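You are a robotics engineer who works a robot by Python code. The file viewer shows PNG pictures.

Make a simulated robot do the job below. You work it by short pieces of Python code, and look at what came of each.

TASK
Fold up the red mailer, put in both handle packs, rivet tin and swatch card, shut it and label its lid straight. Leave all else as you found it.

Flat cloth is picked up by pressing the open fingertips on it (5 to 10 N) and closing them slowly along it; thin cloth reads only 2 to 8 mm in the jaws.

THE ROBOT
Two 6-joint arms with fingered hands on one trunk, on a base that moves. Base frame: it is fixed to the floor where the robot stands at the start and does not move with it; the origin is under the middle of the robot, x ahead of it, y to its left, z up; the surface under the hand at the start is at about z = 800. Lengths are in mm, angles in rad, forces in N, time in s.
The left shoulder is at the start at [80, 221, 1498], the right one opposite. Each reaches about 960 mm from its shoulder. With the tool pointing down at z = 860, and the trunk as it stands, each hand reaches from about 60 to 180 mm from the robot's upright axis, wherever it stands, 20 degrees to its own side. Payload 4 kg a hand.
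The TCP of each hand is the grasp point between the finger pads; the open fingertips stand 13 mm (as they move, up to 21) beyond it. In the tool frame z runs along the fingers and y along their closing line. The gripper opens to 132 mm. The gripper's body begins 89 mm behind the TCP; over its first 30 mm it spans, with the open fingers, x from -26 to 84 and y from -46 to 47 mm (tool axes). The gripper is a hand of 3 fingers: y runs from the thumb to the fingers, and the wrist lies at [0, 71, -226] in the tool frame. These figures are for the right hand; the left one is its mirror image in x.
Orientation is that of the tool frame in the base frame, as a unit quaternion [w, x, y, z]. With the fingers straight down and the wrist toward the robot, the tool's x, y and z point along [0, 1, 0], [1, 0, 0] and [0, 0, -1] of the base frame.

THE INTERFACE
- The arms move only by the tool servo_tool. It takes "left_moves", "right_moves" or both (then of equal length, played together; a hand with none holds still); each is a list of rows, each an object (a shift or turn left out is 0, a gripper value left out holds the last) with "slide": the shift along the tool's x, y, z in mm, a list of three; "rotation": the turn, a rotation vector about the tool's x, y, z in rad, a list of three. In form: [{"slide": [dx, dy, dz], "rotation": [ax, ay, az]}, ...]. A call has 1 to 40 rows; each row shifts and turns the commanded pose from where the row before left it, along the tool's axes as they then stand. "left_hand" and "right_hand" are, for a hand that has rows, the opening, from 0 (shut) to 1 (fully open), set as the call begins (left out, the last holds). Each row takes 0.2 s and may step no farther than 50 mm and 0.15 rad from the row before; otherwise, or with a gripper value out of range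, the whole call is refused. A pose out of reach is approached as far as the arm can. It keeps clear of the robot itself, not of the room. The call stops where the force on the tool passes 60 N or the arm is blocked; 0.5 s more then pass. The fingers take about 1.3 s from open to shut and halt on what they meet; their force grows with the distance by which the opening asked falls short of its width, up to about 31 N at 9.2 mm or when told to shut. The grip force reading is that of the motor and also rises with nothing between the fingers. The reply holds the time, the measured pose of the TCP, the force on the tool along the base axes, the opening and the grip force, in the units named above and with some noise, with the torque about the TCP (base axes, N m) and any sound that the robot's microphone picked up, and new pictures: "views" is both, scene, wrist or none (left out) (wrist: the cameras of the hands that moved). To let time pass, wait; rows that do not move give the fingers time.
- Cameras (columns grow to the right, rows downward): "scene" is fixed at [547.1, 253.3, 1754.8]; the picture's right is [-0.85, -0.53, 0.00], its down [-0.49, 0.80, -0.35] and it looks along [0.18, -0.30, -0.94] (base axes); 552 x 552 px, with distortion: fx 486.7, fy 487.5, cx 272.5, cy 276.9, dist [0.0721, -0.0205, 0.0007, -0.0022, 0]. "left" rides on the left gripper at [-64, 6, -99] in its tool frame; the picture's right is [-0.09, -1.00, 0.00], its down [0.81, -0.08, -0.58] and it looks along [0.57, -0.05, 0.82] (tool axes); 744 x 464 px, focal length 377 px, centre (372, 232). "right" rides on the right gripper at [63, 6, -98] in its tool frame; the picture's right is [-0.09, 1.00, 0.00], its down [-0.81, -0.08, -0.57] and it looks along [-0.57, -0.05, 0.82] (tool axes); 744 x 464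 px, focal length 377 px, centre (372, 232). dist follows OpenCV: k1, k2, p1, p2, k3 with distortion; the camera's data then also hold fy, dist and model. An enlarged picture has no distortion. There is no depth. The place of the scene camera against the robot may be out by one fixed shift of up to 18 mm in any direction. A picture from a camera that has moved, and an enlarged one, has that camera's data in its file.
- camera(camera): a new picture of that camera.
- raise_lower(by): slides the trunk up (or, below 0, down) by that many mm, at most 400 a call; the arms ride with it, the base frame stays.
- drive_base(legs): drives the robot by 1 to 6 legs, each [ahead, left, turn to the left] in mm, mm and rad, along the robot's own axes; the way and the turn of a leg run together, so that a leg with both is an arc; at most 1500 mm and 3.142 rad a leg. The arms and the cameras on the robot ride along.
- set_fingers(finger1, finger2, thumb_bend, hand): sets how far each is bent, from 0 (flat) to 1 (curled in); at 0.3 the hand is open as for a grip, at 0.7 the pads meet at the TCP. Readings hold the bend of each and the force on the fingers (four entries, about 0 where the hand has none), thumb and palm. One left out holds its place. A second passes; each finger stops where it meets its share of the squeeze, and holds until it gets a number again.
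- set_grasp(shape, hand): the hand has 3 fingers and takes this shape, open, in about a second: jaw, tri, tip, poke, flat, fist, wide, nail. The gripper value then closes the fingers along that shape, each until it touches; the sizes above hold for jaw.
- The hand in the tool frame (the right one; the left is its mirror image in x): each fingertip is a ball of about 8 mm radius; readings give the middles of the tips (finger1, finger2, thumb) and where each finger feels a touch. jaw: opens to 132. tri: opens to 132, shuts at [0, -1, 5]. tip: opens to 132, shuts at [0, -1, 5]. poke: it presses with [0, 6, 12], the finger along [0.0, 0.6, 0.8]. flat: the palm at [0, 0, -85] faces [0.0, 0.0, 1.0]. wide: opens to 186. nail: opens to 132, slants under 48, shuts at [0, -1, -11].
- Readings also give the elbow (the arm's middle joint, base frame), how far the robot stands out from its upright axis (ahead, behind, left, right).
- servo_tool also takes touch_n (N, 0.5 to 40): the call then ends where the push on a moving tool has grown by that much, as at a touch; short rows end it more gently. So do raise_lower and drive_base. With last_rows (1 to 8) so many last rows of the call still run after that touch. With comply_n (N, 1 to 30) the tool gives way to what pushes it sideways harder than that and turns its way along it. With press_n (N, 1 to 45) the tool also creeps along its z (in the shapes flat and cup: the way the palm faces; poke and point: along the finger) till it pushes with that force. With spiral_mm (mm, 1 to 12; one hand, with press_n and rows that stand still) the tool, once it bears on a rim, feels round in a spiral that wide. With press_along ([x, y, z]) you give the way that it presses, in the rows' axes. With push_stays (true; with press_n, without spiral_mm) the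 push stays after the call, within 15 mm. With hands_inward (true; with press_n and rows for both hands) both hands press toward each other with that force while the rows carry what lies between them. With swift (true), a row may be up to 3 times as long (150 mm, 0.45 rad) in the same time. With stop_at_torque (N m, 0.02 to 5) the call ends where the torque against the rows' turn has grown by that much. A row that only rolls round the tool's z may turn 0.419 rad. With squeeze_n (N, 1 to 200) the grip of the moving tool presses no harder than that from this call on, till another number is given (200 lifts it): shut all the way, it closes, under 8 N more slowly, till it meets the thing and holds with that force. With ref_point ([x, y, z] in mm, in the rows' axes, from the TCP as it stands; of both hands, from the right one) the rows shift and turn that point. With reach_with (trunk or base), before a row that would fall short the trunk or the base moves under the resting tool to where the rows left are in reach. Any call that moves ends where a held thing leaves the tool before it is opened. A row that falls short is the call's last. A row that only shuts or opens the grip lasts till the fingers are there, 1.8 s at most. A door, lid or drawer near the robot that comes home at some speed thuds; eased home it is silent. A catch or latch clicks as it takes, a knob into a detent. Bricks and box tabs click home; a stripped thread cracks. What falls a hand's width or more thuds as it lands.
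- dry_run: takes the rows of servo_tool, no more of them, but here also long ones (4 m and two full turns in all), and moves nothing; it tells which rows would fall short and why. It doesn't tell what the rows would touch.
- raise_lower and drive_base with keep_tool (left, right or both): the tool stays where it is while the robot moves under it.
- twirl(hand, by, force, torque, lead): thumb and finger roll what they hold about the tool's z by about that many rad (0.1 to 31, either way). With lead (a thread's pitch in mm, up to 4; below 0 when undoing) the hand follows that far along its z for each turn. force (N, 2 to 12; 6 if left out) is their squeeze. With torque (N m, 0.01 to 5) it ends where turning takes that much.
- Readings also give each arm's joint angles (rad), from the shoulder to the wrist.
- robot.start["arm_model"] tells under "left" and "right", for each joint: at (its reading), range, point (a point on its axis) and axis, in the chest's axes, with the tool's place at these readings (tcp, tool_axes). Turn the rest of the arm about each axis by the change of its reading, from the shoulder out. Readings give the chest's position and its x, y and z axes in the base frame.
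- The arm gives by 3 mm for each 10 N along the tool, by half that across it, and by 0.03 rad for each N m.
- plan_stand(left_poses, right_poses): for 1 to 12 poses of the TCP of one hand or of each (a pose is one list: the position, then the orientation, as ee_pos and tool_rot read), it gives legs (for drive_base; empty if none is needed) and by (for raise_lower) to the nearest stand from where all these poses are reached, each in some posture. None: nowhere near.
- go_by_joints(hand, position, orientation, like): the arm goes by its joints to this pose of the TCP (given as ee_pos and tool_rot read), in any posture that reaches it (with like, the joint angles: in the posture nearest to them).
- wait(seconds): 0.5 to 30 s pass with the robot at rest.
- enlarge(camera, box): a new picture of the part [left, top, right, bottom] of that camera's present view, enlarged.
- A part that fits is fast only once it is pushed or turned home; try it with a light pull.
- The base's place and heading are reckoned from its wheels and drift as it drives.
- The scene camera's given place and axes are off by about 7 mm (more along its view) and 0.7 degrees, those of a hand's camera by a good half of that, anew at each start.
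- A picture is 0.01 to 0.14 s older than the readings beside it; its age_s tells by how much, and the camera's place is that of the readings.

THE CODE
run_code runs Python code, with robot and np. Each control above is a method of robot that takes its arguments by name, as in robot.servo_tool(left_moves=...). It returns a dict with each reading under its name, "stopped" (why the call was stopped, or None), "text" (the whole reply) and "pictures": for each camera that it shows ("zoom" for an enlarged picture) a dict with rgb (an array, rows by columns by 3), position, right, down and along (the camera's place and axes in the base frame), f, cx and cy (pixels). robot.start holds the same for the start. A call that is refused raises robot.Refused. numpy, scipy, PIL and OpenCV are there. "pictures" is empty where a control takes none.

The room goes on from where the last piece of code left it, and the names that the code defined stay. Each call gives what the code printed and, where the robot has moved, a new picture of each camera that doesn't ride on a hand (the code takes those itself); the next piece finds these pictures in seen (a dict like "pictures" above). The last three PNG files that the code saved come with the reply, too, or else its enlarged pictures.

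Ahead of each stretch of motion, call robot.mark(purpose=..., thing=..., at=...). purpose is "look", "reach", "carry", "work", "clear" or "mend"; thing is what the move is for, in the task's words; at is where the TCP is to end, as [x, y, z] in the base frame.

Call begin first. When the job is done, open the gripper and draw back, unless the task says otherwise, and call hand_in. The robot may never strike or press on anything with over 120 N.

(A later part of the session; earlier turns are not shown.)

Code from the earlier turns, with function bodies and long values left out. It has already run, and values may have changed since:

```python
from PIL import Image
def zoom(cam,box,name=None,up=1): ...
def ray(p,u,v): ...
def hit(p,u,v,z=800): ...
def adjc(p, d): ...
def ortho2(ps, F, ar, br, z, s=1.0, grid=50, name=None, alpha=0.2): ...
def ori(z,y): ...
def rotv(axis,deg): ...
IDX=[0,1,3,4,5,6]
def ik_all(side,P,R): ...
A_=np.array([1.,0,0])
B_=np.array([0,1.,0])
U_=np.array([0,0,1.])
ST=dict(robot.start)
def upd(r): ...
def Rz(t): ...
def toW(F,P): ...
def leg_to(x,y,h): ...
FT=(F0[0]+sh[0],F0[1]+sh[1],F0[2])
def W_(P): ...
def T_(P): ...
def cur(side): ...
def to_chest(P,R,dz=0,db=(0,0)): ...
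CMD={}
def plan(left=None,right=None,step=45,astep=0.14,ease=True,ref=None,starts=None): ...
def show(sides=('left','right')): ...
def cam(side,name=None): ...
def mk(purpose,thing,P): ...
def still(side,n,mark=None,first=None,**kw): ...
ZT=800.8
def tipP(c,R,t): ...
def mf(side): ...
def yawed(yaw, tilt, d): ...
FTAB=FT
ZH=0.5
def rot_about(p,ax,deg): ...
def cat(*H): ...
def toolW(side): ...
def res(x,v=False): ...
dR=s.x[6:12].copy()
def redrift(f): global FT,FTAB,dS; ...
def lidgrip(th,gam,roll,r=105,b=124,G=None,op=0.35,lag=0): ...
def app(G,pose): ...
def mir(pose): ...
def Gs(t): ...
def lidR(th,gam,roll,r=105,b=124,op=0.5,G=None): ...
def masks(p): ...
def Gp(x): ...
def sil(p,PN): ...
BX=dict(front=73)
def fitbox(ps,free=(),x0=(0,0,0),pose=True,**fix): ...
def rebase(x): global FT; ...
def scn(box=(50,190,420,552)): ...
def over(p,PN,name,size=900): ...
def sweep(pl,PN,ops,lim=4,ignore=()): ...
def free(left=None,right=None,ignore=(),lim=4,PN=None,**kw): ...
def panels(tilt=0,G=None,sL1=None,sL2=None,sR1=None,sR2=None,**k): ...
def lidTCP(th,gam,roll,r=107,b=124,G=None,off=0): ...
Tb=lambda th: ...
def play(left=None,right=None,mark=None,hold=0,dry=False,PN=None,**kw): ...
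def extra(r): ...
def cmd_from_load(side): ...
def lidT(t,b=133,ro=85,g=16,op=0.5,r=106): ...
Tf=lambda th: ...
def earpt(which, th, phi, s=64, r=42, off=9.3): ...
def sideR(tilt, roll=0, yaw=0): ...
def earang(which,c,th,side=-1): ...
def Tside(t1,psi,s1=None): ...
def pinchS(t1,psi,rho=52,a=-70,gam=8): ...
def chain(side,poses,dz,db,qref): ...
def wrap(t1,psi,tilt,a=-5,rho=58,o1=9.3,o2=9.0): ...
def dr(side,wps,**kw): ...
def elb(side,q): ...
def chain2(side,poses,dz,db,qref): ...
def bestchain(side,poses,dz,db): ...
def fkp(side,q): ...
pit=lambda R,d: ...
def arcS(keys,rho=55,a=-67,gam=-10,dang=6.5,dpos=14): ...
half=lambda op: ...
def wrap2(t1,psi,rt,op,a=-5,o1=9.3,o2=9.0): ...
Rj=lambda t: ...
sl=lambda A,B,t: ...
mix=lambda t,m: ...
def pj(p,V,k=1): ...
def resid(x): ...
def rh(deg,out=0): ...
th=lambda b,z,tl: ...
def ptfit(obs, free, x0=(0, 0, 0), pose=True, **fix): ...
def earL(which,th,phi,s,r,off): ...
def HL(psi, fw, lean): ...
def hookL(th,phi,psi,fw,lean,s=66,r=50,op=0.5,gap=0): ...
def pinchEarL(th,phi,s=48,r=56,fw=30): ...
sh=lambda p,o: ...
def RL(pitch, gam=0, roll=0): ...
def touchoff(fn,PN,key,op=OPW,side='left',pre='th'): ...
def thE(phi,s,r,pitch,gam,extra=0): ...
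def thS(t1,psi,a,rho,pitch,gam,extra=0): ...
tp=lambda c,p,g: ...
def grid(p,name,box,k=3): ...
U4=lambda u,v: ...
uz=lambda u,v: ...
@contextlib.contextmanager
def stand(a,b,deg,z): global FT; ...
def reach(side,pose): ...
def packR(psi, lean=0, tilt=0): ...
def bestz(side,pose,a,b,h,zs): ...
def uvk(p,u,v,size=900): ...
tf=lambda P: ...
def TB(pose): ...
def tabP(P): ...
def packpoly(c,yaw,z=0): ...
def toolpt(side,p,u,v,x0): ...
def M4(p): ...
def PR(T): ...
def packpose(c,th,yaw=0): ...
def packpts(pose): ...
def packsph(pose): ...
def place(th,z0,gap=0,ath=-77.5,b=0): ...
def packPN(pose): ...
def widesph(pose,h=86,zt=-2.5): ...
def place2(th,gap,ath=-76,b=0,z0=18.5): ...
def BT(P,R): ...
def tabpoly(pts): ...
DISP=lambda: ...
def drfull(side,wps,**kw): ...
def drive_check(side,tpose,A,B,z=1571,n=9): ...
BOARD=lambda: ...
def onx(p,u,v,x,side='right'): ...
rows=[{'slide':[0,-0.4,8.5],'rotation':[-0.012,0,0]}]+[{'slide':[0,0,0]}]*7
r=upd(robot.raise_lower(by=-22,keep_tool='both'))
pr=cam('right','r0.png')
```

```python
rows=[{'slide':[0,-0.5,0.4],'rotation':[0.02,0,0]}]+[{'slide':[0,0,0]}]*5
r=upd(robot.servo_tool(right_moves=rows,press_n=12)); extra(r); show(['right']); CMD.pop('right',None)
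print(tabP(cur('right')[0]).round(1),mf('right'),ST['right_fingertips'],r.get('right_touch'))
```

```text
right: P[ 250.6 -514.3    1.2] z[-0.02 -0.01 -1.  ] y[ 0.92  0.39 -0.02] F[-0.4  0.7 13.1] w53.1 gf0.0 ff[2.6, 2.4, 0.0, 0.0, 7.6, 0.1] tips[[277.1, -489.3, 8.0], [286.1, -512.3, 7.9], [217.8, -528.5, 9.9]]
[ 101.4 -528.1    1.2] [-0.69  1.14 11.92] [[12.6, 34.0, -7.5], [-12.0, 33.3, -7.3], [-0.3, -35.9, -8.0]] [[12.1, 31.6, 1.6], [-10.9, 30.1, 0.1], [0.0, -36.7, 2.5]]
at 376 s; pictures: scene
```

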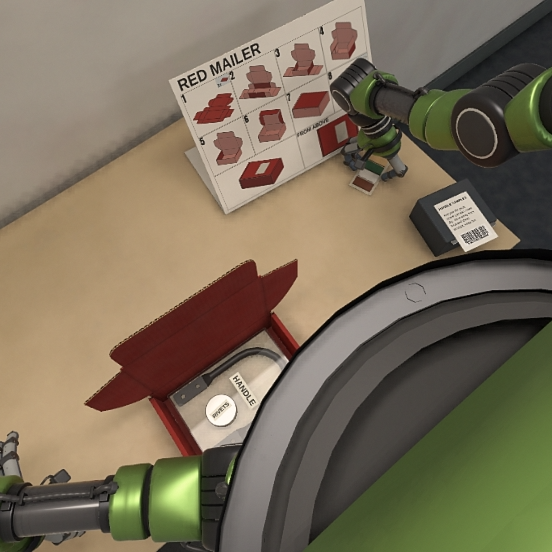

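```python
mk('reach','swatch card',cur('right')[0])
r=upd(robot.servo_tool(right_moves=[{'slide':[0,0,0.8]}]+[{'slide':[0,0,0]}]*5,right_hand=0,squeeze_n=6)); extra(r); show(['right']); CMD.pop('right',None)
print(tabP(cur('right')[0]).round(1),mf('right'),ST['right_fingertips'],r.get('right_touch'))
pr=cam('right','r0.png'); zc=adjc(zoom('right',[250,140,520,310],'z.png'),dR)
```

```text
right: P[ 250.4 -514.9   -3.3] z[-0.01 -0.   -1.  ] y[ 0.92  0.39 -0.02] F[-0.9  0.1  5.7] w43.6 gf5.6 ff[2.3, 2.3, 0.0, 0.0, 7.0, 0.0] tips[[275.0, -491.2, 6.9], [284.5, -513.3, 7.2], [223.8, -525.8, 8.8]]
[ 101.1 -528.7   -3.3] [-0.6  -0.65  6.02] [[12.2, 31.8, -10.7], [-11.9, 31.9, -11.0], [0.4, -28.9, -11.7]] [[12.2, 26.7, -5.1], [-11.4, 26.9, -4.9], [-0.1, -27.8, -2.5]]
at 377 s; pictures: scene, r0.png, z.png
```

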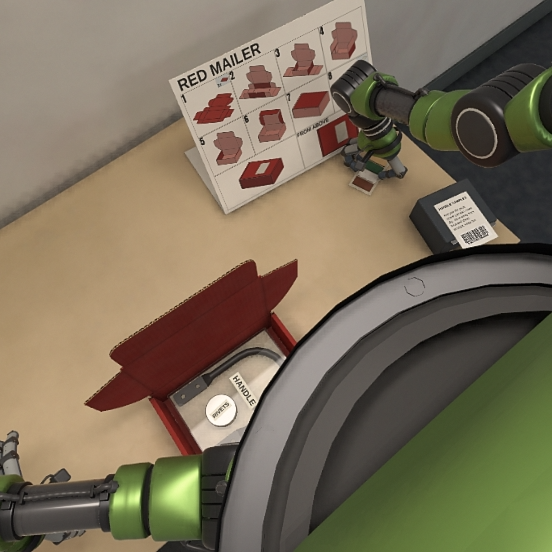

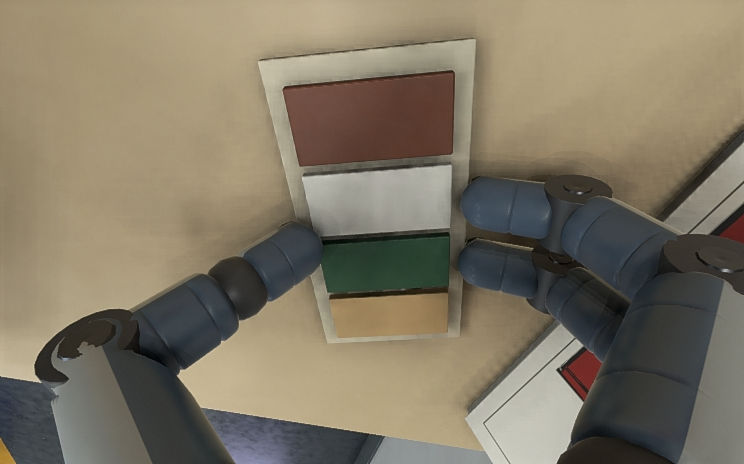

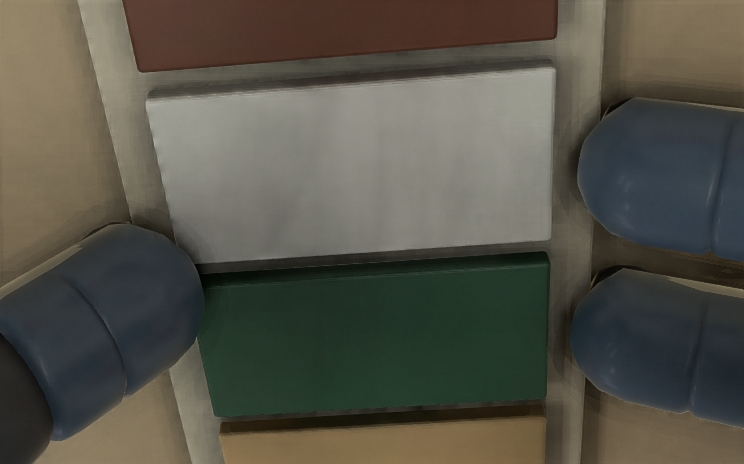

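```python
P,R=cur('right'); mk('carry','swatch card',P+[0,0,22])
r=upd(robot.servo_tool(right_moves=[{'slide':[0,0,-4]},{'slide':[0,0,-6]},{'slide':[0,0,-8]},{'slide':[0,0,-6]}])); extra(r); show(['right']); CMD.pop('right',None)
print(tabP(cur('right')[0]).round(1),ST['right_fingertips'],r.get('right_touch'))
pr=cam('right','r0.png'); zc=adjc(zoom('right',[250,140,520,310],'z.png'),dR)
```

```text
right: P[ 249.3 -515.2   20. ] z[-0.01 -0.   -1.  ] y[ 0.92  0.39 -0.02] F[ 1.3  0.1 -1. ] w42.1 gf5.3 ff[2.2, 2.4, 0.1, 0.0, 5.2, 0.1] tips[[273.9, -491.4, 30.2], [283.3, -513.5, 30.1], [222.7, -526.0, 32.1]]
[ 100.  -528.9   20. ] [[12.2, 31.8, -10.7], [-11.8, 31.8, -10.6], [0.4, -28.9, -11.7]] [[12.4, 26.6, -3.1], [-11.8, 28.5, -3.9], [0.1, -27.2, -1.9]]
at 379 s; pictures: scene, r0.png, z.png
```

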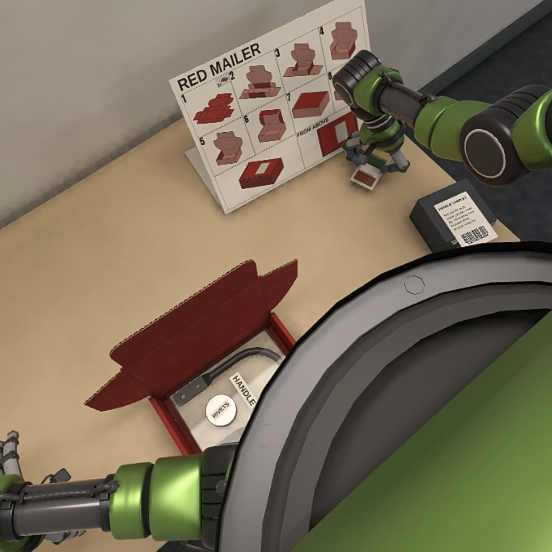

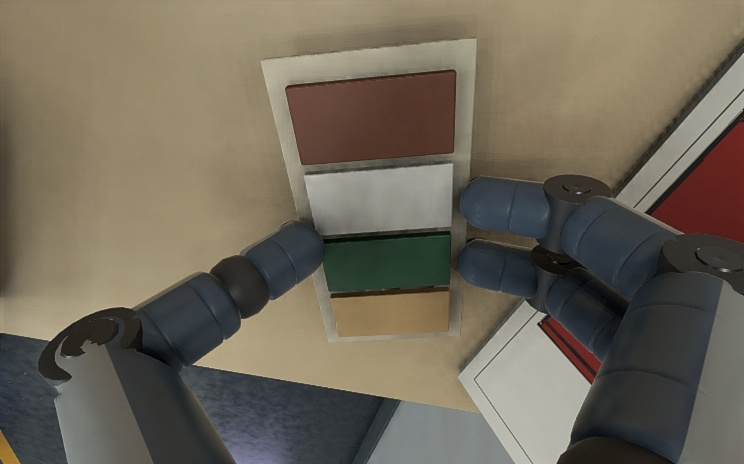

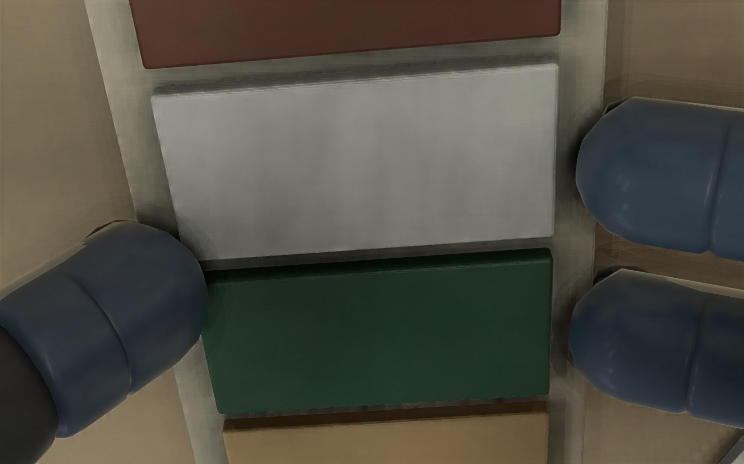

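```python
print(IDX)
def Tlid(lid,back=None): return Tb(BX['back'] if back is None else back)@rot_about((171,0,ZH),-B_,lid)
def Tflap(lid,f,s=1): return Tlid(lid)@rot_about((0,s*123,ZH),s*A_,f)
def Ttuck(lid,t): return Tlid(lid)@rot_about((349,0,ZH),-B_,t)
ZM=1.5
def flapPose(lid,f,lead,s0=112,d0=30,gam=60,back=0.,off=0.):
    g=np.radians(gam); R=ori(-(np.cos(g)*A_+np.sin(g)*B_),-U_); R=rotv(A_,lead)@R
    P,R=tipP((171+s0,123+d0,ZM+off),R,(0,-0.5,5+back))
    return app(Tflap(lid,f,1),(P,R))
def tuckPose(lid,t,lead,r0=20,b0=0,back=0.,off=0.):
    R=rotv(-B_,lead)@ori(-A_,-U_); return app(Ttuck(lid,t),tipP((349+r0,b0,ZM+off),R,(0,-0.5,5+back)))
toT=lambda L:[BT(*p) for p in L]
def flapSeq(gam,s0=112):
    return [flapPose(0,0,20,s0,gam=gam,back=70),flapPose(0,0,20,s0,gam=gam),flapPose(0,30,28,s0,gam=gam),flapPose(0,65,20,s0,gam=gam),flapPose(0,96,4,s0,gam=gam),flapPose(25,96,4,s0,gam=gam),flapPose(48,96,4,s0,gam=gam),flapPose(48,96,4,s0,gam=gam,back=80)]
tuckSeq=lambda b0:[sh(tuckPose(0,0,22,b0=b0),np.array([0,0,75.])),tuckPose(0,0,22,b0=b0),tuckPose(4,35,24,b0=b0),tuckPose(4,70,24,b0=b0),tuckPose(4,100,24,b0=b0)]
cardSeq=[(np.array([5,-270,125.]),yawed(45,18,A_)),(np.array([5,-120,125.]),yawed(80,16,A_)),(np.array([5,-55,100.]),yawed(88,10,A_)),(np.array([5,-55,34.]),yawed(88,0,A_))]
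S_={'card':('right',toT(cardSeq)),'tuckR':('right',toT(tuckSeq(-20))),'tuckL':('left',toT(tuckSeq(20))),'flap60':('left',toT(flapSeq(60))),'flap45':('left',toT(flapSeq(45)))}
for a in (-540,-590,-640):
  for z in (1560,1480,1400):
    print('--',a,z)
    with stand(a,22,-3,z):
        for k,(s_,seq) in S_.items(): print('   ',k,bestchain(s_,seq,0,(0,0)))
```

```text
[0, 1, 3, 4, 5, 6]
-- -540 1560
    card [(0.18, 0.15, 222, [0.0, -0.1, 1.7, -0.5, -1.8, -0.8], [-0.6, 0.2, 1.1, -0.6, -1.7, -0.9]), (0.18, 0.15, 222, [0.0, -0.1, 1.7, 2.7, 1.8, 2.4], [-0.6, 0.2, 1.1, 2.6, 1.7, 2.2])]
    tuckR []
    tuckL []
    flap60 []
    flap45 []
-- -540 1480
    card []
    tuckR []
    tuckL []
    flap60 []
    flap45 []
-- -540 1400
    card []
    tuckR []
    tuckL []
    flap60 []
    flap45 []
-- -590 1560
    card [(0.22, 0.19, 228, [-0.0, -0.0, 1.6, -0.5, -1.8, -0.8], [-0.5, 0.3, 0.9, -0.6, -1.6, -0.9]), (0.2, 0.19, 228, [-0.0, -0.0, 1.6, 2.7, 1.8, 2.4], [-0.5, 0.3, 0.9, 2.6, 1.6, 2.2])]
    tuckR []
    tuckL []
    flap60 []
    flap45 []
-- -590 1480
    card [(0.01, 0.13, 227, [-0.0, -0.0, 1.8, -0.5, -2.0, -0.9], [-0.5, 0.2, 1.2, -0.6, -1.9, -1.1]), (0.01, 0.13, 227, [-0.0, -0.0, 1.8, 2.6, 2.0, 2.3], [-0.5, 0.2, 1.2, 2.5, 1.9, 2.1])]
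    tuckR []
    tuckL []
    flap60 []
    flap45 []
-- -590 1400
    card []
    tuckR []
    tuckL []
    flap60 []
    flap45 []
-- -640 1560
    card [(0.23, 0.33, 243, [-0.0, 0.1, 1.4, -0.5, -1.8, -0.7], [-0.5, 0.6, 0.5, -0.6, -1.5, -0.8]), (0.2, 0.33, 243, [-0.0, 0.1, 1.4, 2.7, 1.8, 2.4], [-0.5, 0.6, 0.5, 2.5, 1.5, 2.3])]
    tuckR []
    tuckL []
    flap60 []
    flap45 []
-- -640 1480
    card [(0.03, 0.15, 242, [-0.0, 0.1, 1.7, -0.5, -2.0, -0.9], [-0.5, 0.4, 1.0, -0.6, -1.8, -1.1]), (0.03, 0.15, 242, [-0.0, 0.1, 1.7, 2.6, 2.0, 2.3], [-0.5, 0.4, 1.0, 2.5, 1.8, 2.1])]
    tuckR []
    tuckL []
    flap60 []
    flap45 []
-- -640 1400
    card []
    tuckR []
    tuckL []
    flap60 []
    flap45 []
at 379 s; pictures: none, as the robot has not moved
```

```python
def rep(side,seq,a,z,b=22,h=-3):
    T=toT(seq)
    with stand(a,b,h,z):
        for i,p in enumerate(T):
            sols=ik_all(side,*to_chest(np.array(p[0],float),p[1]))
            sols=[q for q in sols if abs(q[4])<=1.75] or sols
            print('  ',i,seq[i][0].round(0),'wr',(seq[i][0]+seq[i][1]@[0,71,-226]).round(0),[(q[IDX].round(1).tolist(),int(np.hypot(*elb(side,q)[:2]))) for q in sols])
for a,z in((-590,1560),(-640,1450)):
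    print(a,z,'tuck'); rep('right',tuckSeq(-20),a,z)
    print('flap'); rep('left',flapSeq(60),a,z)
```

```text
-590 1560 tuck
   0 [102. -20. 359.] wr [ 96. -20. 596.] []
   1 [102. -20. 284.] wr [ 96. -20. 521.] []
   2 [ 74. -20. 278.] wr [-86. -20. 452.] [([-0.6, -0.0, 1.9, -0.2, -1.6, 0.5], 227)]
   3 [ 67. -20. 265.] wr [-164.  -20.  316.] [([-0.7, -0.2, 1.7, -0.8, -0.8, 1.1], 247)]
   4 [ 67. -20. 252.] wr [-159.  -20.  181.] [([-0.7, -0.0, 1.1, 1.1, 0.8, -0.9], 222)]
flap
   0 [ 79. 214. 232.] wr [ 85. 422. 345.] []
   1 [ 98. 157. 196.] wr [104. 365. 309.] []
   2 [ 81. 151. 197.] wr [-41. 315. 316.] [([0.3, -0.0, 1.5, 1.2, -1.6, 0.3], 249)]
   3 [ 68. 136. 197.] wr [-114.  223.  320.] [([0.0, -0.3, 1.7, 1.1, -0.9, 0.6], 221)]
   4 [ 66. 119. 198.] wr [-133.  155.  321.] [([-0.2, -0.3, 1.8, 0.7, -0.5, 1.1], 238)]
   5 [ 20. 119. 175.] wr [-213.  155.  203.] [([-0.4, -0.4, 1.4, -0.5, 0.5, 2.1], 253)]
   6 [-11. 119. 138.] wr [-236.  155.   73.] [([-0.4, -0.0, 0.6, -0.2, 1.3, 1.6], 233)]
   7 [-87. 107. 118.] wr [-312.  143.   53.] [([-0.8, -0.1, 0.5, 0.2, 1.4, 1.4], 228)]
-640 1450 tuck
   0 [102. -20. 359.] wr [ 96. -20. 596.] []
   1 [102. -20. 284.] wr [ 96. -20. 521.] []
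   2 [ 74. -20. 278.] wr [-86. -20. 452.] [([-0.5, 0.2, 2.0, -0.2, -1.9, 0.4], 237)]
   3 [ 67. -20. 265.] wr [-164.  -20.  316.] [([-0.6, -0.1, 1.9, -0.6, -1.0, 0.7], 231)]
   4 [ 67. -20. 252.] wr [-159.  -20.  181.] [([-0.6, -0.1, 1.5, -1.6, -0.6, 1.7], 228), ([-0.6, -0.1, 1.5, 1.5, 0.6, -1.4], 228)]
flap
   0 [ 79. 214. 232.] wr [ 85. 422. 345.] []
   1 [ 98. 157. 196.] wr [104. 365. 309.] []
   2 [ 81. 151. 197.] wr [-41. 315. 316.] [([0.2, 0.1, 1.7, 1.2, -1.7, 0.6], 278)]
   3 [ 68. 136. 197.] wr [-114.  223.  320.] [([0.0, -0.1, 1.9, 0.9, -1.1, 1.0], 230)]
   4 [ 66. 119. 198.] wr [-133.  155.  321.] [([-0.2, -0.2, 2.0, 0.5, -0.8, 1.4], 232)]
   5 [ 20. 119. 175.] wr [-213.  155.  203.] [([-0.3, -0.4, 1.8, 1.8, -0.3, -0.1], 247)]
   6 [-11. 119. 138.] wr [-236.  155.   73.] [([-0.3, -0.3, 1.3, -0.4, 0.8, 1.8], 239)]
   7 [-87. 107. 118.] wr [-312.  143.   53.] [([-0.5, -0.4, 1.3, -0.1, 0.9, 1.5], 272)]
at 379 s; pictures: none, as the robot has not moved
```

```python
def flapSeq(gam=60,s0=124,d0=57,l0=36):
    F=lambda lid,f,ld,g=gam,**k: flapPose(lid,f,ld,s0,d0,g,**k)
    return [F(0,0,l0+6,back=45),F(0,0,l0),F(0,12,44),F(0,28,40),F(0,60,15),F(0,96,-15),F(25,96,-15,gam-8),F(50,96,-15,gam-20),F(50,96,-15,gam-20,back=60)]
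def tuckSeq(b0=-20,lid=43):
    T=lambda t,ld,**k: tuckPose(lid,t,ld,60,b0,**k)
    return [T(0,34,back=45),T(0,34),T(12,44),T(28,38),T(60,5),T(102,-34)]
pushSeq=lambda b0=-10:[(np.array([-70,b0,235.]),yawed(0,50,A_)),(np.array([-85,b0,160.]),yawed(0,65,A_)),(np.array([-88,b0,112.]),yawed(0,65,A_)),(np.array([-70,b0,135.]),yawed(0,45,A_)),(np.array([-70,b0,97.]),yawed(0,35,A_))]
backSeq=[(np.array([40,230,170.]),HL(90,40,30)),(np.array([125,150,110.]),HL(90,10,30)),(np.array([120,30,60.]),HL(90,5,30))]
S_={'card':('right',toT(cardSeq)),'flap60':('left',toT(flapSeq(60))),'flap75':('left',toT(flapSeq(75))),'tuckR':('right',toT(tuckSeq())),'push':('right',toT(pushSeq())),'back':('left',toT(backSeq))}
def bc(s_,seq):
    o=[x for x in bestchain(s_,seq,0,(0,0)) if abs(x[3][3])<1.9]; return o
for a in (-560,-600,-640):
  for z in (1560,1500,1440):
    print('--',a,z)
    with stand(a,22,-3,z):
        for k,(s_,seq) in S_.items(): print('   ',k,bc(s_,seq))
```

```text
-- -560 1560
    card [(0.2, 0.16, 223, [0.0, -0.1, 1.7, -0.5, -1.8, -0.8], [-0.6, 0.2, 1.0, -0.6, -1.7, -0.9])]
    flap60 []
    flap75 []
    tuckR [(0.42, 0.13, 278, [-1.3, -0.5, 2.1, -0.6, -1.5, 1.3], [-1.3, -0.2, 1.2, -1.4, -1.1, 2.1])]
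    push [(0.31, 0.14, 248, [-0.9, -0.3, 2.1, -0.1, -1.7, 0.9], [-0.8, -0.2, 1.7, 0.1, -1.6, 0.8])]
    back [(0.45, 0.14, 213, [0.5, -0.2, 1.6, 1.4, -1.6, 0.8], [-0.0, 0.5, 0.5, 1.3, -1.3, 0.9]), (0.45, 0.14, 213, [0.5, -0.2, 1.6, -1.8, 1.6, -2.4], [-0.0, 0.5, 0.5, -1.8, 1.3, -2.2])]
-- -560 1500
    card [(0.06, 0.13, 223, [0.0, -0.1, 1.9, -0.5, -1.9, -0.9], [-0.6, 0.2, 1.3, -0.6, -1.8, -1.0])]
    flap60 []
    flap75 []
    tuckR [(0.25, 0.12, 309, [-1.3, -0.5, 2.3, -0.6, -1.7, 1.2], [-1.3, -0.3, 1.5, -1.3, -1.1, 1.9])]
    push [(0.12, 0.15, 251, [-0.9, -0.3, 2.3, -0.1, -1.9, 0.8], [-0.8, -0.2, 1.9, 0.1, -1.7, 0.8])]
    back [(0.41, 0.11, 204, [0.5, -0.2, 1.8, 1.4, -1.6, 1.0], [-0.0, 0.3, 1.0, 1.3, -1.4, 1.3]), (0.41, 0.11, 204, [0.5, -0.2, 1.8, -1.8, 1.6, -2.2], [-0.0, 0.3, 1.0, -1.9, 1.4, -1.9])]
-- -560 1440
    card []
    flap60 []
    flap75 []
    tuckR [(0.1, 0.11, 311, [-1.3, -0.4, 2.5, -0.6, -1.8, 1.1], [-1.3, -0.4, 1.8, -1.2, -1.2, 1.7])]
    push []
    back [(0.35, 0.1, 203, [0.5, -0.2, 1.9, 1.4, -1.6, 1.1], [-0.0, 0.2, 1.2, 1.2, -1.4, 1.5]), (0.35, 0.1, 203, [0.5, -0.2, 1.9, -1.8, 1.6, -2.0], [-0.0, 0.2, 1.2, -1.9, 1.4, -1.7])]
-- -600 1560
    card [(0.22, 0.2, 231, [-0.0, 0.0, 1.6, -0.5, -1.8, -0.8], [-0.5, 0.4, 0.8, -0.6, -1.6, -0.9])]
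    flap60 [(0.0, 0.29, 214, [0.4, 0.2, 1.4, 1.1, -2.0, 0.2], [-0.0, -0.5, 1.3, 2.1, -0.9, -0.9])]
    flap75 [(0.02, 0.27, 209, [0.5, 0.2, 1.1, 1.2, -2.0, -0.1], [0.0, -0.2, 0.8, 2.2, -1.3, -1.4])]
    tuckR [(0.45, 0.15, 260, [-1.1, -0.4, 2.1, -0.5, -1.4, 1.1], [-1.1, -0.2, 1.2, -1.5, -1.0, 2.0])]
    push [(0.31, 0.15, 233, [-0.8, -0.2, 2.0, -0.1, -1.7, 0.8], [-0.7, -0.1, 1.6, 0.1, -1.6, 0.7])]
    back []
-- -600 1500
    card [(0.06, 0.14, 229, [-0.0, 0.0, 1.7, -0.5, -1.9, -0.8], [-0.5, 0.3, 1.1, -0.6, -1.8, -1.0])]
    flap60 []
    flap75 []
    tuckR [(0.28, 0.14, 289, [-1.1, -0.4, 2.3, -0.5, -1.6, 1.0], [-1.1, -0.3, 1.5, -1.3, -1.0, 1.8])]
    push [(0.12, 0.16, 235, [-0.8, -0.2, 2.2, -0.1, -1.9, 0.8], [-0.7, -0.1, 1.8, 0.1, -1.7, 0.7])]
    back [(0.44, 0.14, 230, [0.5, -0.1, 1.7, 1.4, -1.5, 1.0], [-0.0, 0.5, 0.7, 1.3, -1.4, 1.2]), (0.44, 0.14, 230, [0.5, -0.1, 1.7, -1.8, 1.5, -2.2], [-0.0, 0.5, 0.7, -1.9, 1.4, -2.0])]
-- -600 1440
    card []
    flap60 []
    flap75 []
    tuckR [(0.14, 0.13, 284, [-1.1, -0.3, 2.4, -0.5, -1.8, 0.9], [-1.1, -0.4, 1.7, -1.2, -1.0, 1.6])]
    push []
    back [(0.38, 0.12, 229, [0.5, -0.1, 1.9, 1.4, -1.6, 1.1], [-0.0, 0.4, 1.1, 1.2, -1.4, 1.4]), (0.38, 0.12, 229, [0.5, -0.1, 1.9, -1.8, 1.6, -2.0], [-0.0, 0.4, 1.1, -1.9, 1.4, -1.7])]
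-- -640 1560
    card [(0.23, 0.33, 243, [-0.0, 0.1, 1.4, -0.5, -1.8, -0.7], [-0.5, 0.6, 0.5, -0.6, -1.5, -0.8])]
    flap60 [(0.05, 0.29, 222, [0.4, 0.3, 1.2, 1.1, -2.0, 0.2], [-0.0, -0.4, 1.3, 2.0, -0.9, -0.9])]
    flap75 [(0.07, 0.27, 221, [0.5, 0.3, 1.0, 1.2, -1.9, -0.2], [0.0, -0.2, 0.7, 2.2, -1.3, -1.3])]
    tuckR [(0.49, 0.17, 243, [-1.0, -0.4, 2.1, -0.5, -1.4, 1.0], [-1.0, -0.1, 1.1, -1.5, -0.9, 2.0])]
    push [(0.31, 0.15, 226, [-0.7, -0.1, 2.0, -0.1, -1.7, 0.7], [-0.6, -0.0, 1.5, 0.1, -1.6, 0.6])]
    back []
-- -640 1500
    card [(0.08, 0.17, 242, [-0.0, 0.1, 1.6, -0.5, -1.9, -0.8], [-0.5, 0.4, 0.9, -0.6, -1.7, -1.0])]
    flap60 []
    flap75 [(0.01, 0.27, 217, [0.5, 0.3, 1.2, 1.3, -2.0, 0.0], [0.0, -0.3, 1.2, 2.1, -1.1, -1.1])]
    tuckR [(0.33, 0.15, 268, [-1.0, -0.3, 2.2, -0.5, -1.5, 0.9], [-1.0, -0.2, 1.4, -1.4, -0.9, 1.7])]
    push [(0.13, 0.16, 226, [-0.7, -0.1, 2.1, -0.1, -1.9, 0.7], [-0.6, -0.0, 1.7, 0.1, -1.7, 0.6])]
    back []
-- -640 1440
    card []
    flap60 []
    flap75 []
    tuckR [(0.19, 0.13, 259, [-1.0, -0.3, 2.4, -0.5, -1.7, 0.8], [-1.0, -0.3, 1.7, -1.2, -0.9, 1.5])]
    push []
    back [(0.41, 0.14, 256, [0.4, -0.0, 1.8, 1.4, -1.5, 1.2], [-0.0, 0.5, 0.8, 1.3, -1.4, 1.3]), (0.41, 0.14, 255, [0.4, -0.0, 1.8, -1.8, 1.5, -2.0], [-0.0, 0.5, 0.8, -1.9, 1.4, -1.8])]
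at 379 s; pictures: none, as the robot has not moved
```

```python
for a in (-610,-640,-670):
  for z in (1580,):
    print('--',a,z)
    with stand(a,22,-3,z):
        pass
    for gam,l0 in ((60,36),(60,42),(72,36),(72,42),(85,38)):
        seq=toT(flapSeq(gam,l0=l0))
        with stand(a,22,-3,z): print('   flap',gam,l0,bc('left',seq))
    for ps,fw,ln,zz in ((90,5,15,60),(90,15,15,65),(60,15,20,65),(90,25,20,70)):
        seq=toT([(np.array([40,230,170.]),HL(ps,40,30)),(np.array([125,150,120.]),HL(ps,fw+5,ln+5)),(np.array([122,30,zz*1.]),HL(ps,fw,ln))])
        with stand(a,22,-3,z): print('   back',ps,fw,ln,bc('left',seq))
    seq=toT(cardSeq)
    with stand(a,22,-3,z): print('   card',bc('right',seq))
```

```text
-- -610 1580
   flap 60 36 [(0.04, 0.3, 219, [0.4, 0.2, 1.2, 1.1, -2.0, 0.1], [-0.0, -0.4, 1.2, 2.1, -0.9, -1.0])]
   flap 60 42 [(0.13, 0.29, 219, [0.4, 0.1, 1.4, 1.1, -1.9, 0.2], [-0.0, -0.4, 1.2, 2.1, -0.9, -1.0])]
   flap 72 36 [(0.06, 0.28, 216, [0.5, 0.2, 1.1, 1.2, -1.9, -0.1], [0.0, -0.2, 0.7, 2.2, -1.3, -1.4])]
   flap 72 42 [(0.15, 0.27, 215, [0.5, 0.1, 1.2, 1.2, -1.9, -0.1], [0.0, -0.2, 0.7, 2.2, -1.3, -1.4])]
   flap 85 38 []
   back 90 5 15 []
   back 90 15 15 [(0.51, 0.1, 251, [0.5, -0.0, 1.4, 1.4, -1.5, 0.7], [-0.1, 0.5, 0.5, 1.2, -1.0, 1.0]), (0.51, 0.1, 251, [0.5, -0.0, 1.4, -1.7, 1.5, -2.4], [-0.1, 0.5, 0.5, -2.0, 1.0, -2.2])]
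   back 60 15 20 []
   back 90 25 20 [(0.53, 0.08, 251, [0.5, -0.0, 1.4, 1.4, -1.5, 0.7], [-0.1, 0.4, 0.7, 1.4, -1.0, 0.8]), (0.53, 0.08, 251, [0.5, -0.0, 1.4, -1.7, 1.5, -2.4], [-0.1, 0.4, 0.7, -1.8, 1.0, -2.4])]
   card [(0.27, 0.29, 234, [-0.0, 0.0, 1.5, -0.5, -1.7, -0.7], [-0.5, 0.5, 0.5, -0.6, -1.5, -0.8])]
-- -640 1580
   flap 60 36 [(0.08, 0.29, 222, [0.4, 0.3, 1.1, 1.1, -1.9, 0.1], [-0.0, -0.4, 1.2, 2.1, -0.9, -0.9])]
   flap 60 42 [(0.16, 0.29, 222, [0.4, 0.2, 1.2, 1.1, -1.8, 0.2], [-0.0, -0.4, 1.2, 2.1, -0.9, -0.9])]
   flap 72 36 [(0.1, 0.28, 221, [0.4, 0.3, 0.9, 1.2, -1.9, -0.2], [0.0, -0.1, 0.7, 2.2, -1.3, -1.3])]
   flap 72 42 [(0.18, 0.28, 221, [0.4, 0.2, 1.1, 1.2, -1.8, -0.1], [0.0, -0.1, 0.7, 2.2, -1.3, -1.3])]
   flap 85 38 []
   back 90 5 15 []
   back 90 15 15 []
   back 60 15 20 []
   back 90 25 20 [(0.3, 0.15, 272, [0.4, 0.0, 1.3, 1.4, -1.4, 0.7], [-0.1, 0.6, 0.3, 1.5, -0.9, 0.6]), (0.3, 0.15, 272, [0.4, 0.0, 1.3, -1.7, 1.4, -2.4], [-0.1, 0.6, 0.3, -1.7, 0.9, -2.6])]
   card []
-- -670 1580
   flap 60 36 [(0.12, 0.29, 221, [0.4, 0.4, 1.0, 1.1, -1.9, 0.1], [-0.0, -0.3, 1.1, 2.1, -0.9, -0.9])]
   flap 60 42 [(0.19, 0.29, 221, [0.4, 0.3, 1.1, 1.1, -1.8, 0.2], [-0.0, -0.3, 1.1, 2.1, -0.9, -0.9])]
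   flap 72 36 []
   flap 72 42 [(0.22, 0.31, 226, [0.4, 0.3, 0.9, 1.2, -1.8, -0.1], [0.0, -0.0, 0.6, 2.2, -1.3, -1.3])]
   flap 85 38 []
   back 90 5 15 []
   back 90 15 15 []
   back 60 15 20 []
   back 90 25 20 []
   card []
at 379 s; pictures: none, as the robot has not moved
```

```python
mk('carry','swatch card',cur('right')[0]+[0,0,29])
r=upd(robot.raise_lower(by=29)); extra(r); CMD.clear()
up=[TB((np.array([96,-520,85.]),yawed(26,9,A_))),TB((np.array([92,-495,118.]),yawed(38,16,A_)))]
print(drfull('right',up,step=30,astep=0.08))
r=free(right=up,step=30,astep=0.08,PN={**BOARD(),**DISP()},lim=15,mark=('carry','swatch card'))
print(ST['chest position'],drive_check('left',BT(*cur('left')),(-382,-229,0),(-615,22,-3),z=ST['chest position'][2]))
pr=cam('right','r0.png')
```

```text
('OK', 0.1, 0.16, 'elb', 253, 'q2min', np.float64(0.03))
  right err [-0.3 -0.3  1. ] [ 0.2 -0.5  0.2]
right: P[ 239.3 -482.   119. ] z[ 0.28  0.02 -0.96] y[0.72 0.66 0.23] F[ 0.1  0.3 -0.3] w42.4 gf5.7 ff[2.4, 2.7, 0.1, 0.0, 5.4, 0.0] tips[[251.4, -452.1, 134.3], [266.3, -470.4, 138.6], [214.9, -500.9, 123.6]]
[351.5, 61.9, 1576.2] [(324, 0.16), (314, 0.14), (309, 0.12), (307, 0.1), (308, 0.09), (312, 0.09), (318, 0.09), (327, 0.11), (338, 0.13)]
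at 382 s; pictures: scene, r0.png
```

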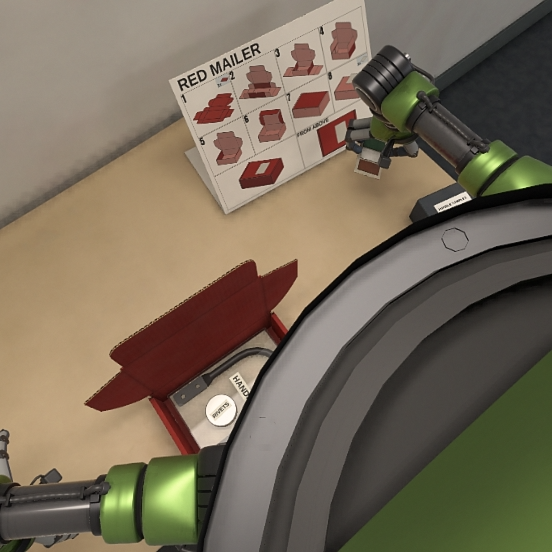

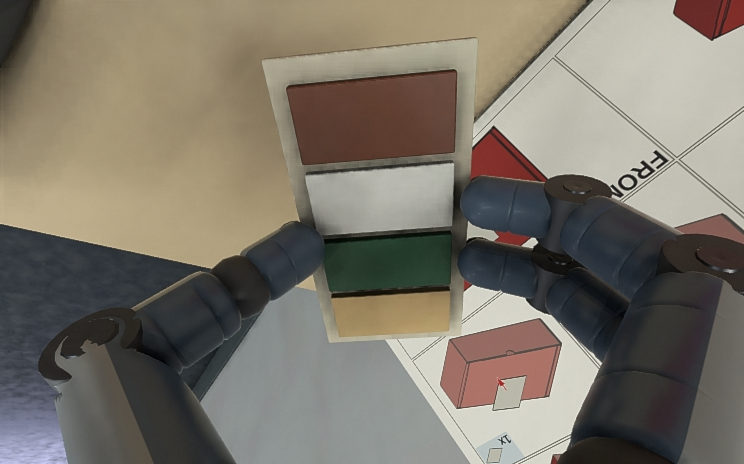

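```python
zoom('right',[420,300,600,464],'z1.png')
Image.fromarray(zoom('scene',[285,60,385,165])['rgb']).resize((1000,1000),Image.LANCZOS).save('z2.png')
Image.fromarray(zoom('scene',[225,140,300,205])['rgb']).resize((900,900),Image.LANCZOS).save('z3.png')
```

```text
at 382 s; pictures: z1.png, z2.png, z3.png
```

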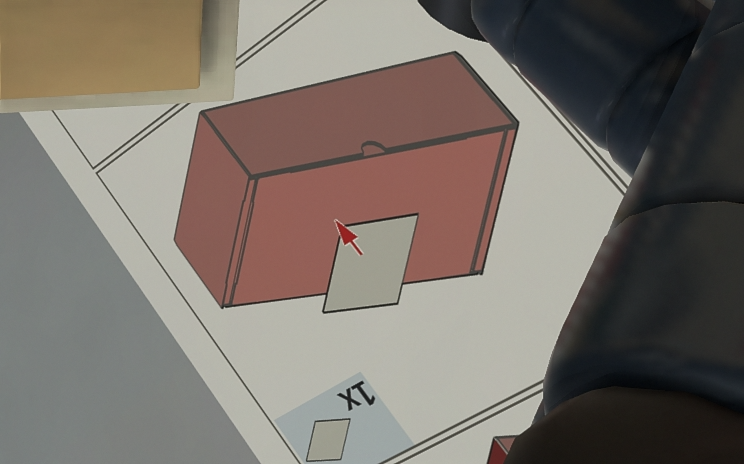

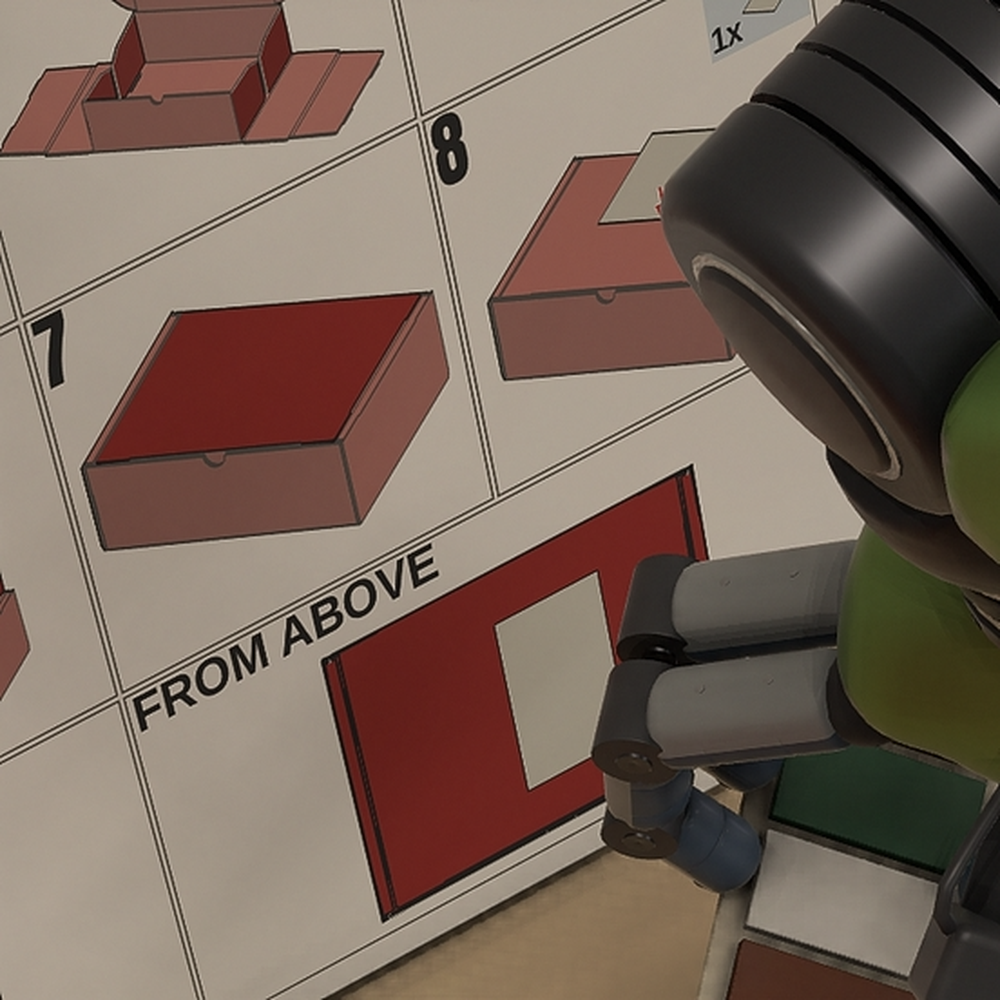

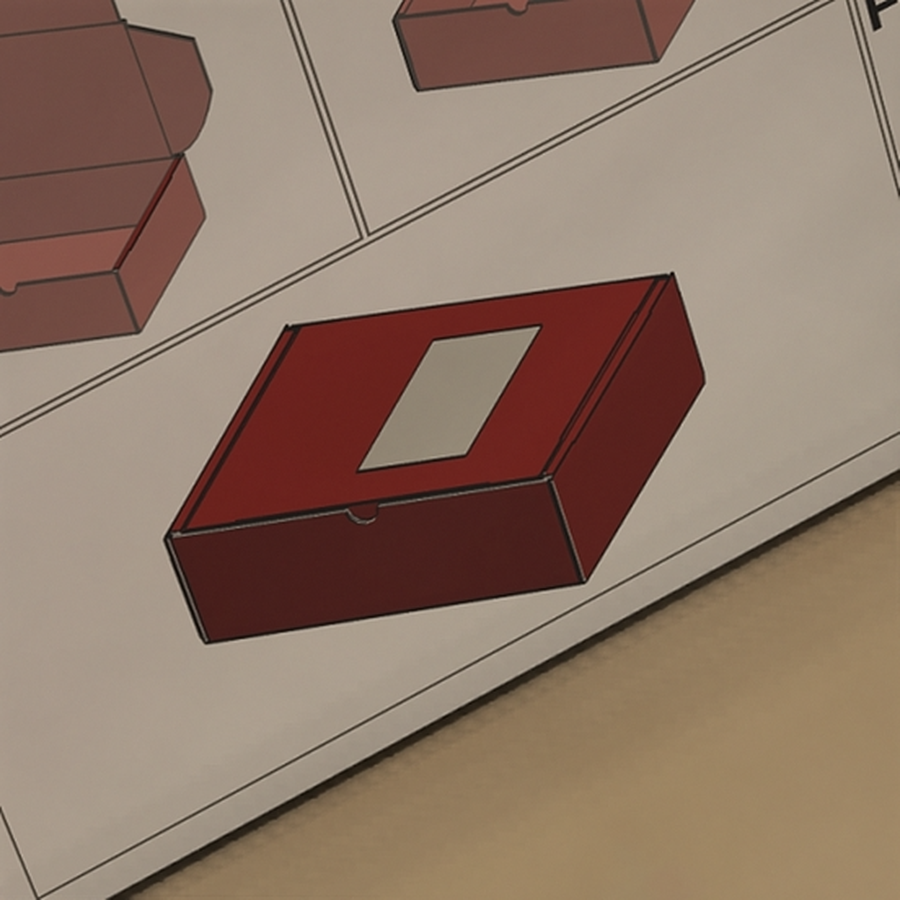

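```python
p_=toW(FTAB,(-617,22,0)); leg=leg_to(p_[0],p_[1],FT[2]); print(leg)
robot.mark(purpose='carry',thing='swatch card',at=[round(float(v),1) for v in toW(FTAB,(-158,-268,119))])
r=upd(robot.drive_base(legs=[leg],keep_tool='left')); CMD.clear(); extra(r); show()
print(tf(np.r_[ST['robot x, y, heading'][:2],ZT]),np.degrees(ST['robot x, y, heading'][2]-FTAB[2]),ST['chest position'])
pr=cam('right','r0.png'); pl_=cam('left','l0.png')
```

```text
[-241.6673371822127, 244.43707141792987, -0.052199757736562435]
left: P[ 65.2 332.9 144.8] z[ 0.36 -0.07 -0.93] y[0.93 0.08 0.36] F[ 0.1 -0.3 -0.5] w159.5 gf0.1 ff[0.0, 0.0, 0.0, 0.0, 0.0, 0.0] tips[[147.5, 328.2, 181.8], [146.4, 352.5, 178.6], [-20.6, 327.2, 117.5]]
right: P[ -17.1 -268.7  119.7] z[ 0.28  0.01 -0.96] y[0.75 0.62 0.23] F[ 0.6  0.3 -0.2] w42.8 gf6.3 ff[2.6, 2.4, 0.1, 0.0, 5.3, 0.0] tips[[-3.6, -239.4, 135.0], [11.1, -258.6, 139.0], [-42.3, -286.4, 124.3]]
[-613.6   19.     0. ] -2.3010053706128986 [213.5, 369.4, 1577.9]
at 389 s; pictures: scene, r0.png, l0.png
```

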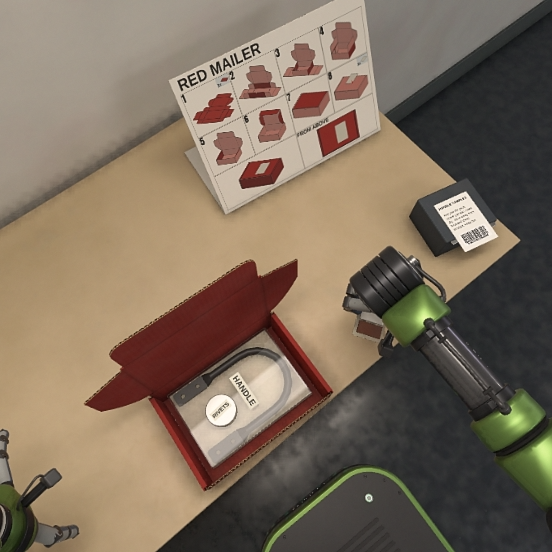

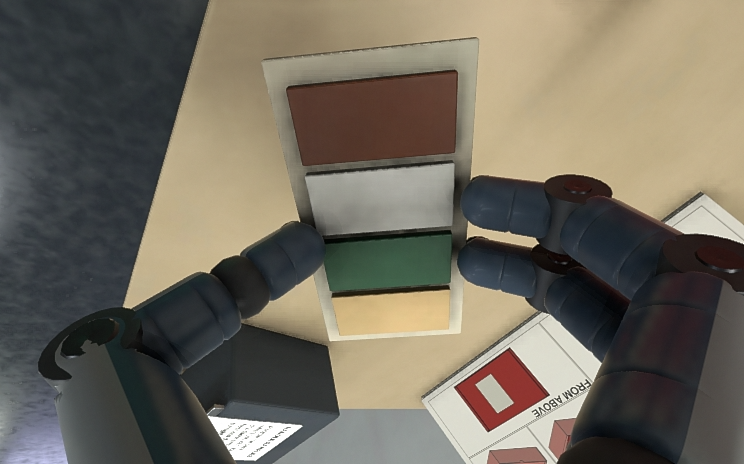

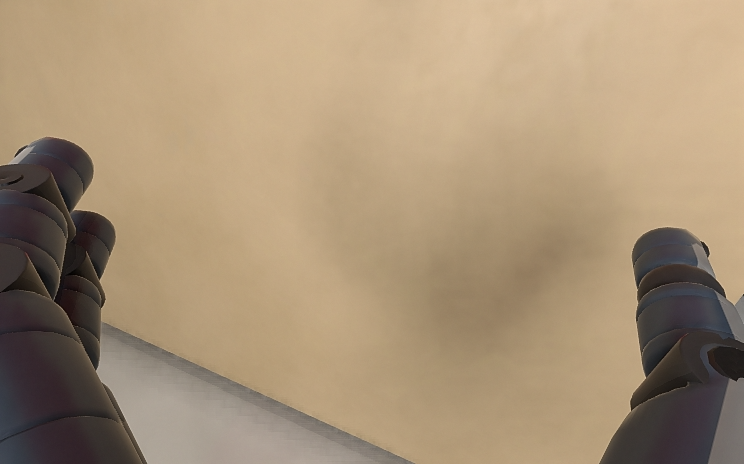

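```python
def cardpts(pose): return np.array([pose[0]+pose[1]@[x,y,-2.3] for x in(-55,55) for y in(-27,27)])
Cw=[(np.array([-5,-190,130.]),yawed(62,16,A_)),(np.array([4,-90,126.]),yawed(86,13,A_)),(np.array([10,-50,108.]),yawed(90,9,A_))]
print(drfull('right',Cw,step=35,astep=0.09)); pl=plan(right=Cw,step=35,astep=0.09)
print([ (cardpts(p)[:,2].min().round(0),cardpts(p)[:,0].max().round(0)) for p in pl['right'][1]])
r=free(right=Cw,step=35,astep=0.09,lim=12,mark=('carry','swatch card'))
pr=cam('right','r0.png'); over(pr,panels(**BX),'o.png',1100)
```

```text
('OK', 0.2, 0.21, 'elb', 235, 'q2min', np.float64(0.02))
[(np.float64(108.0), np.float64(38.0)), (np.float64(111.0), np.float64(43.0)), (np.float64(113.0), np.float64(47.0)), (np.float64(115.0), np.float64(50.0)), (np.float64(115.0), np.float64(53.0)), (np.float64(116.0), np.float64(55.0)), (np.float64(116.0), np.float64(56.0)), (np.float64(116.0), np.float64(57.0)), (np.float64(116.0), np.float64(58.0)), (np.float64(116.0), np.float64(59.0)), (np.float64(107.0), np.float64(62.0)), (np.float64(102.0), np.float64(64.0))]
  right err [-0.1  0.6 -0.2] [ 0.1  0.1 -0. ]
right: P[  9.9 -49.4 107.8] z[ 0.15  0.   -0.99] y[0. 1. 0.] F[ 0.4 -0.1  0.4] w42.8 gf6.6 ff[2.6, 2.1, 0.1, 0.0, 5.0, 0.1] tips[[-3.8, -17.6, 116.5], [20.4, -17.7, 120.1], [7.7, -78.3, 119.3]]
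at 392 s; pictures: scene, r0.png, o.png
```

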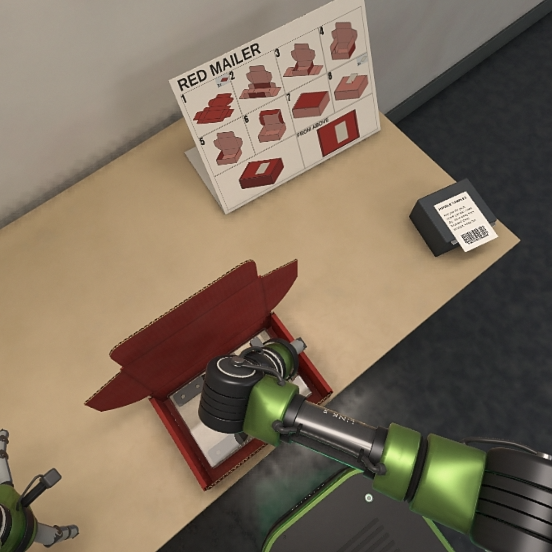

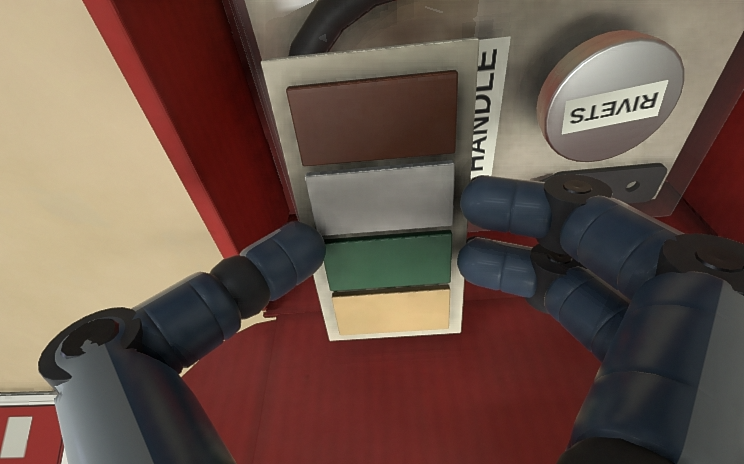

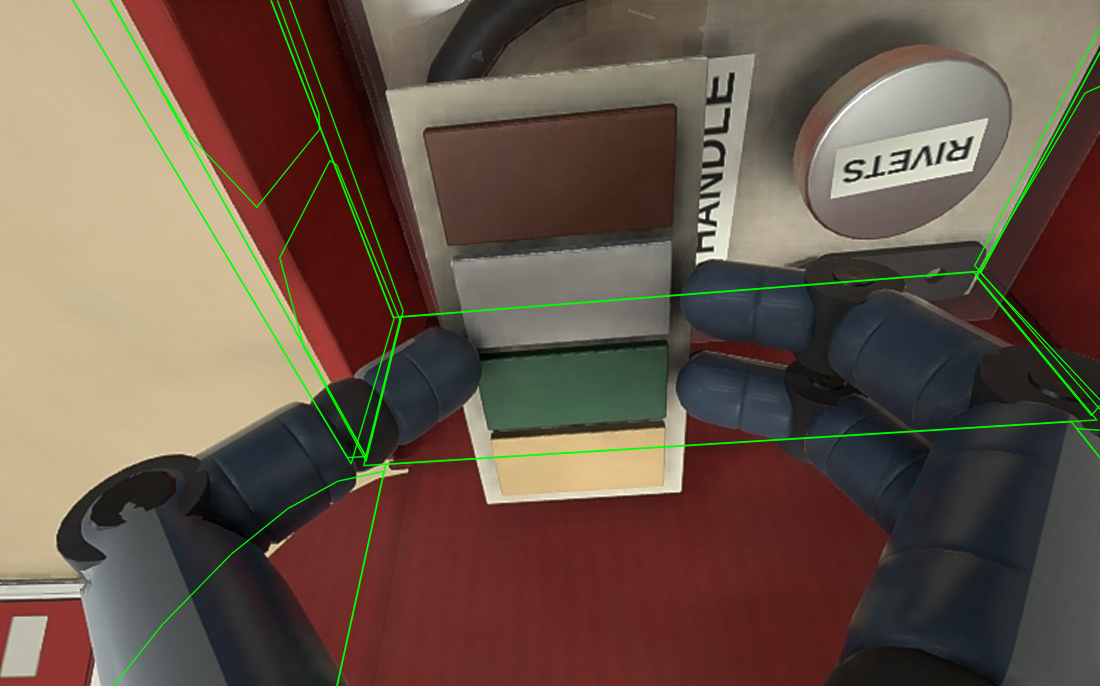

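```python
print('label',T_(hit(pr,510.5,37,ZT+37)).round(1))
tp=np.array([T_(hit(pr,u,v,ZT+50)) for u,v in((549,125),(560,85),(600,50),(640,40),(675,55),(684,85),(665,130),(625,156),(585,160),(560,148))])
from scipy.optimize import least_squares
s=least_squares(lambda x:np.hypot(tp[:,0]-x[0],tp[:,1]-x[1])-x[2],[5,45,27]); print('tin',s.x.round(1),s.fun.round(1))
print('wall outer',[T_(hit(pr,u,v,ZT+84)).round(1) for u,v in((83,0),(222,255))],'inner',[T_(hit(pr,u,v,ZT+84)).round(1) for u,v in((110,0),(236,250))])
zz=adjc(zoom('right',[40,0,320,340],'z.png'),dR)
o=ortho2([pr],FT,(-60,110),(-160,100),ZT+84,s=4,grid=10,name='o.png',alpha=0.15)
```

```text
label [-23.4   7.8  37. ]
tin [ 5.3 52.6 27.2] [-0.4  1.4  1.2 -0.1 -1.6 -1.2  2.   1.3 -1.  -1.5]
wall outer [array([ -59.7, -124.7,   84. ]), array([  42.9, -124.8,   84. ])] inner [array([ -59. , -117.5,   84. ]), array([  40.3, -117.3,   84. ])]
at 392 s; pictures: z.png, o.png
```

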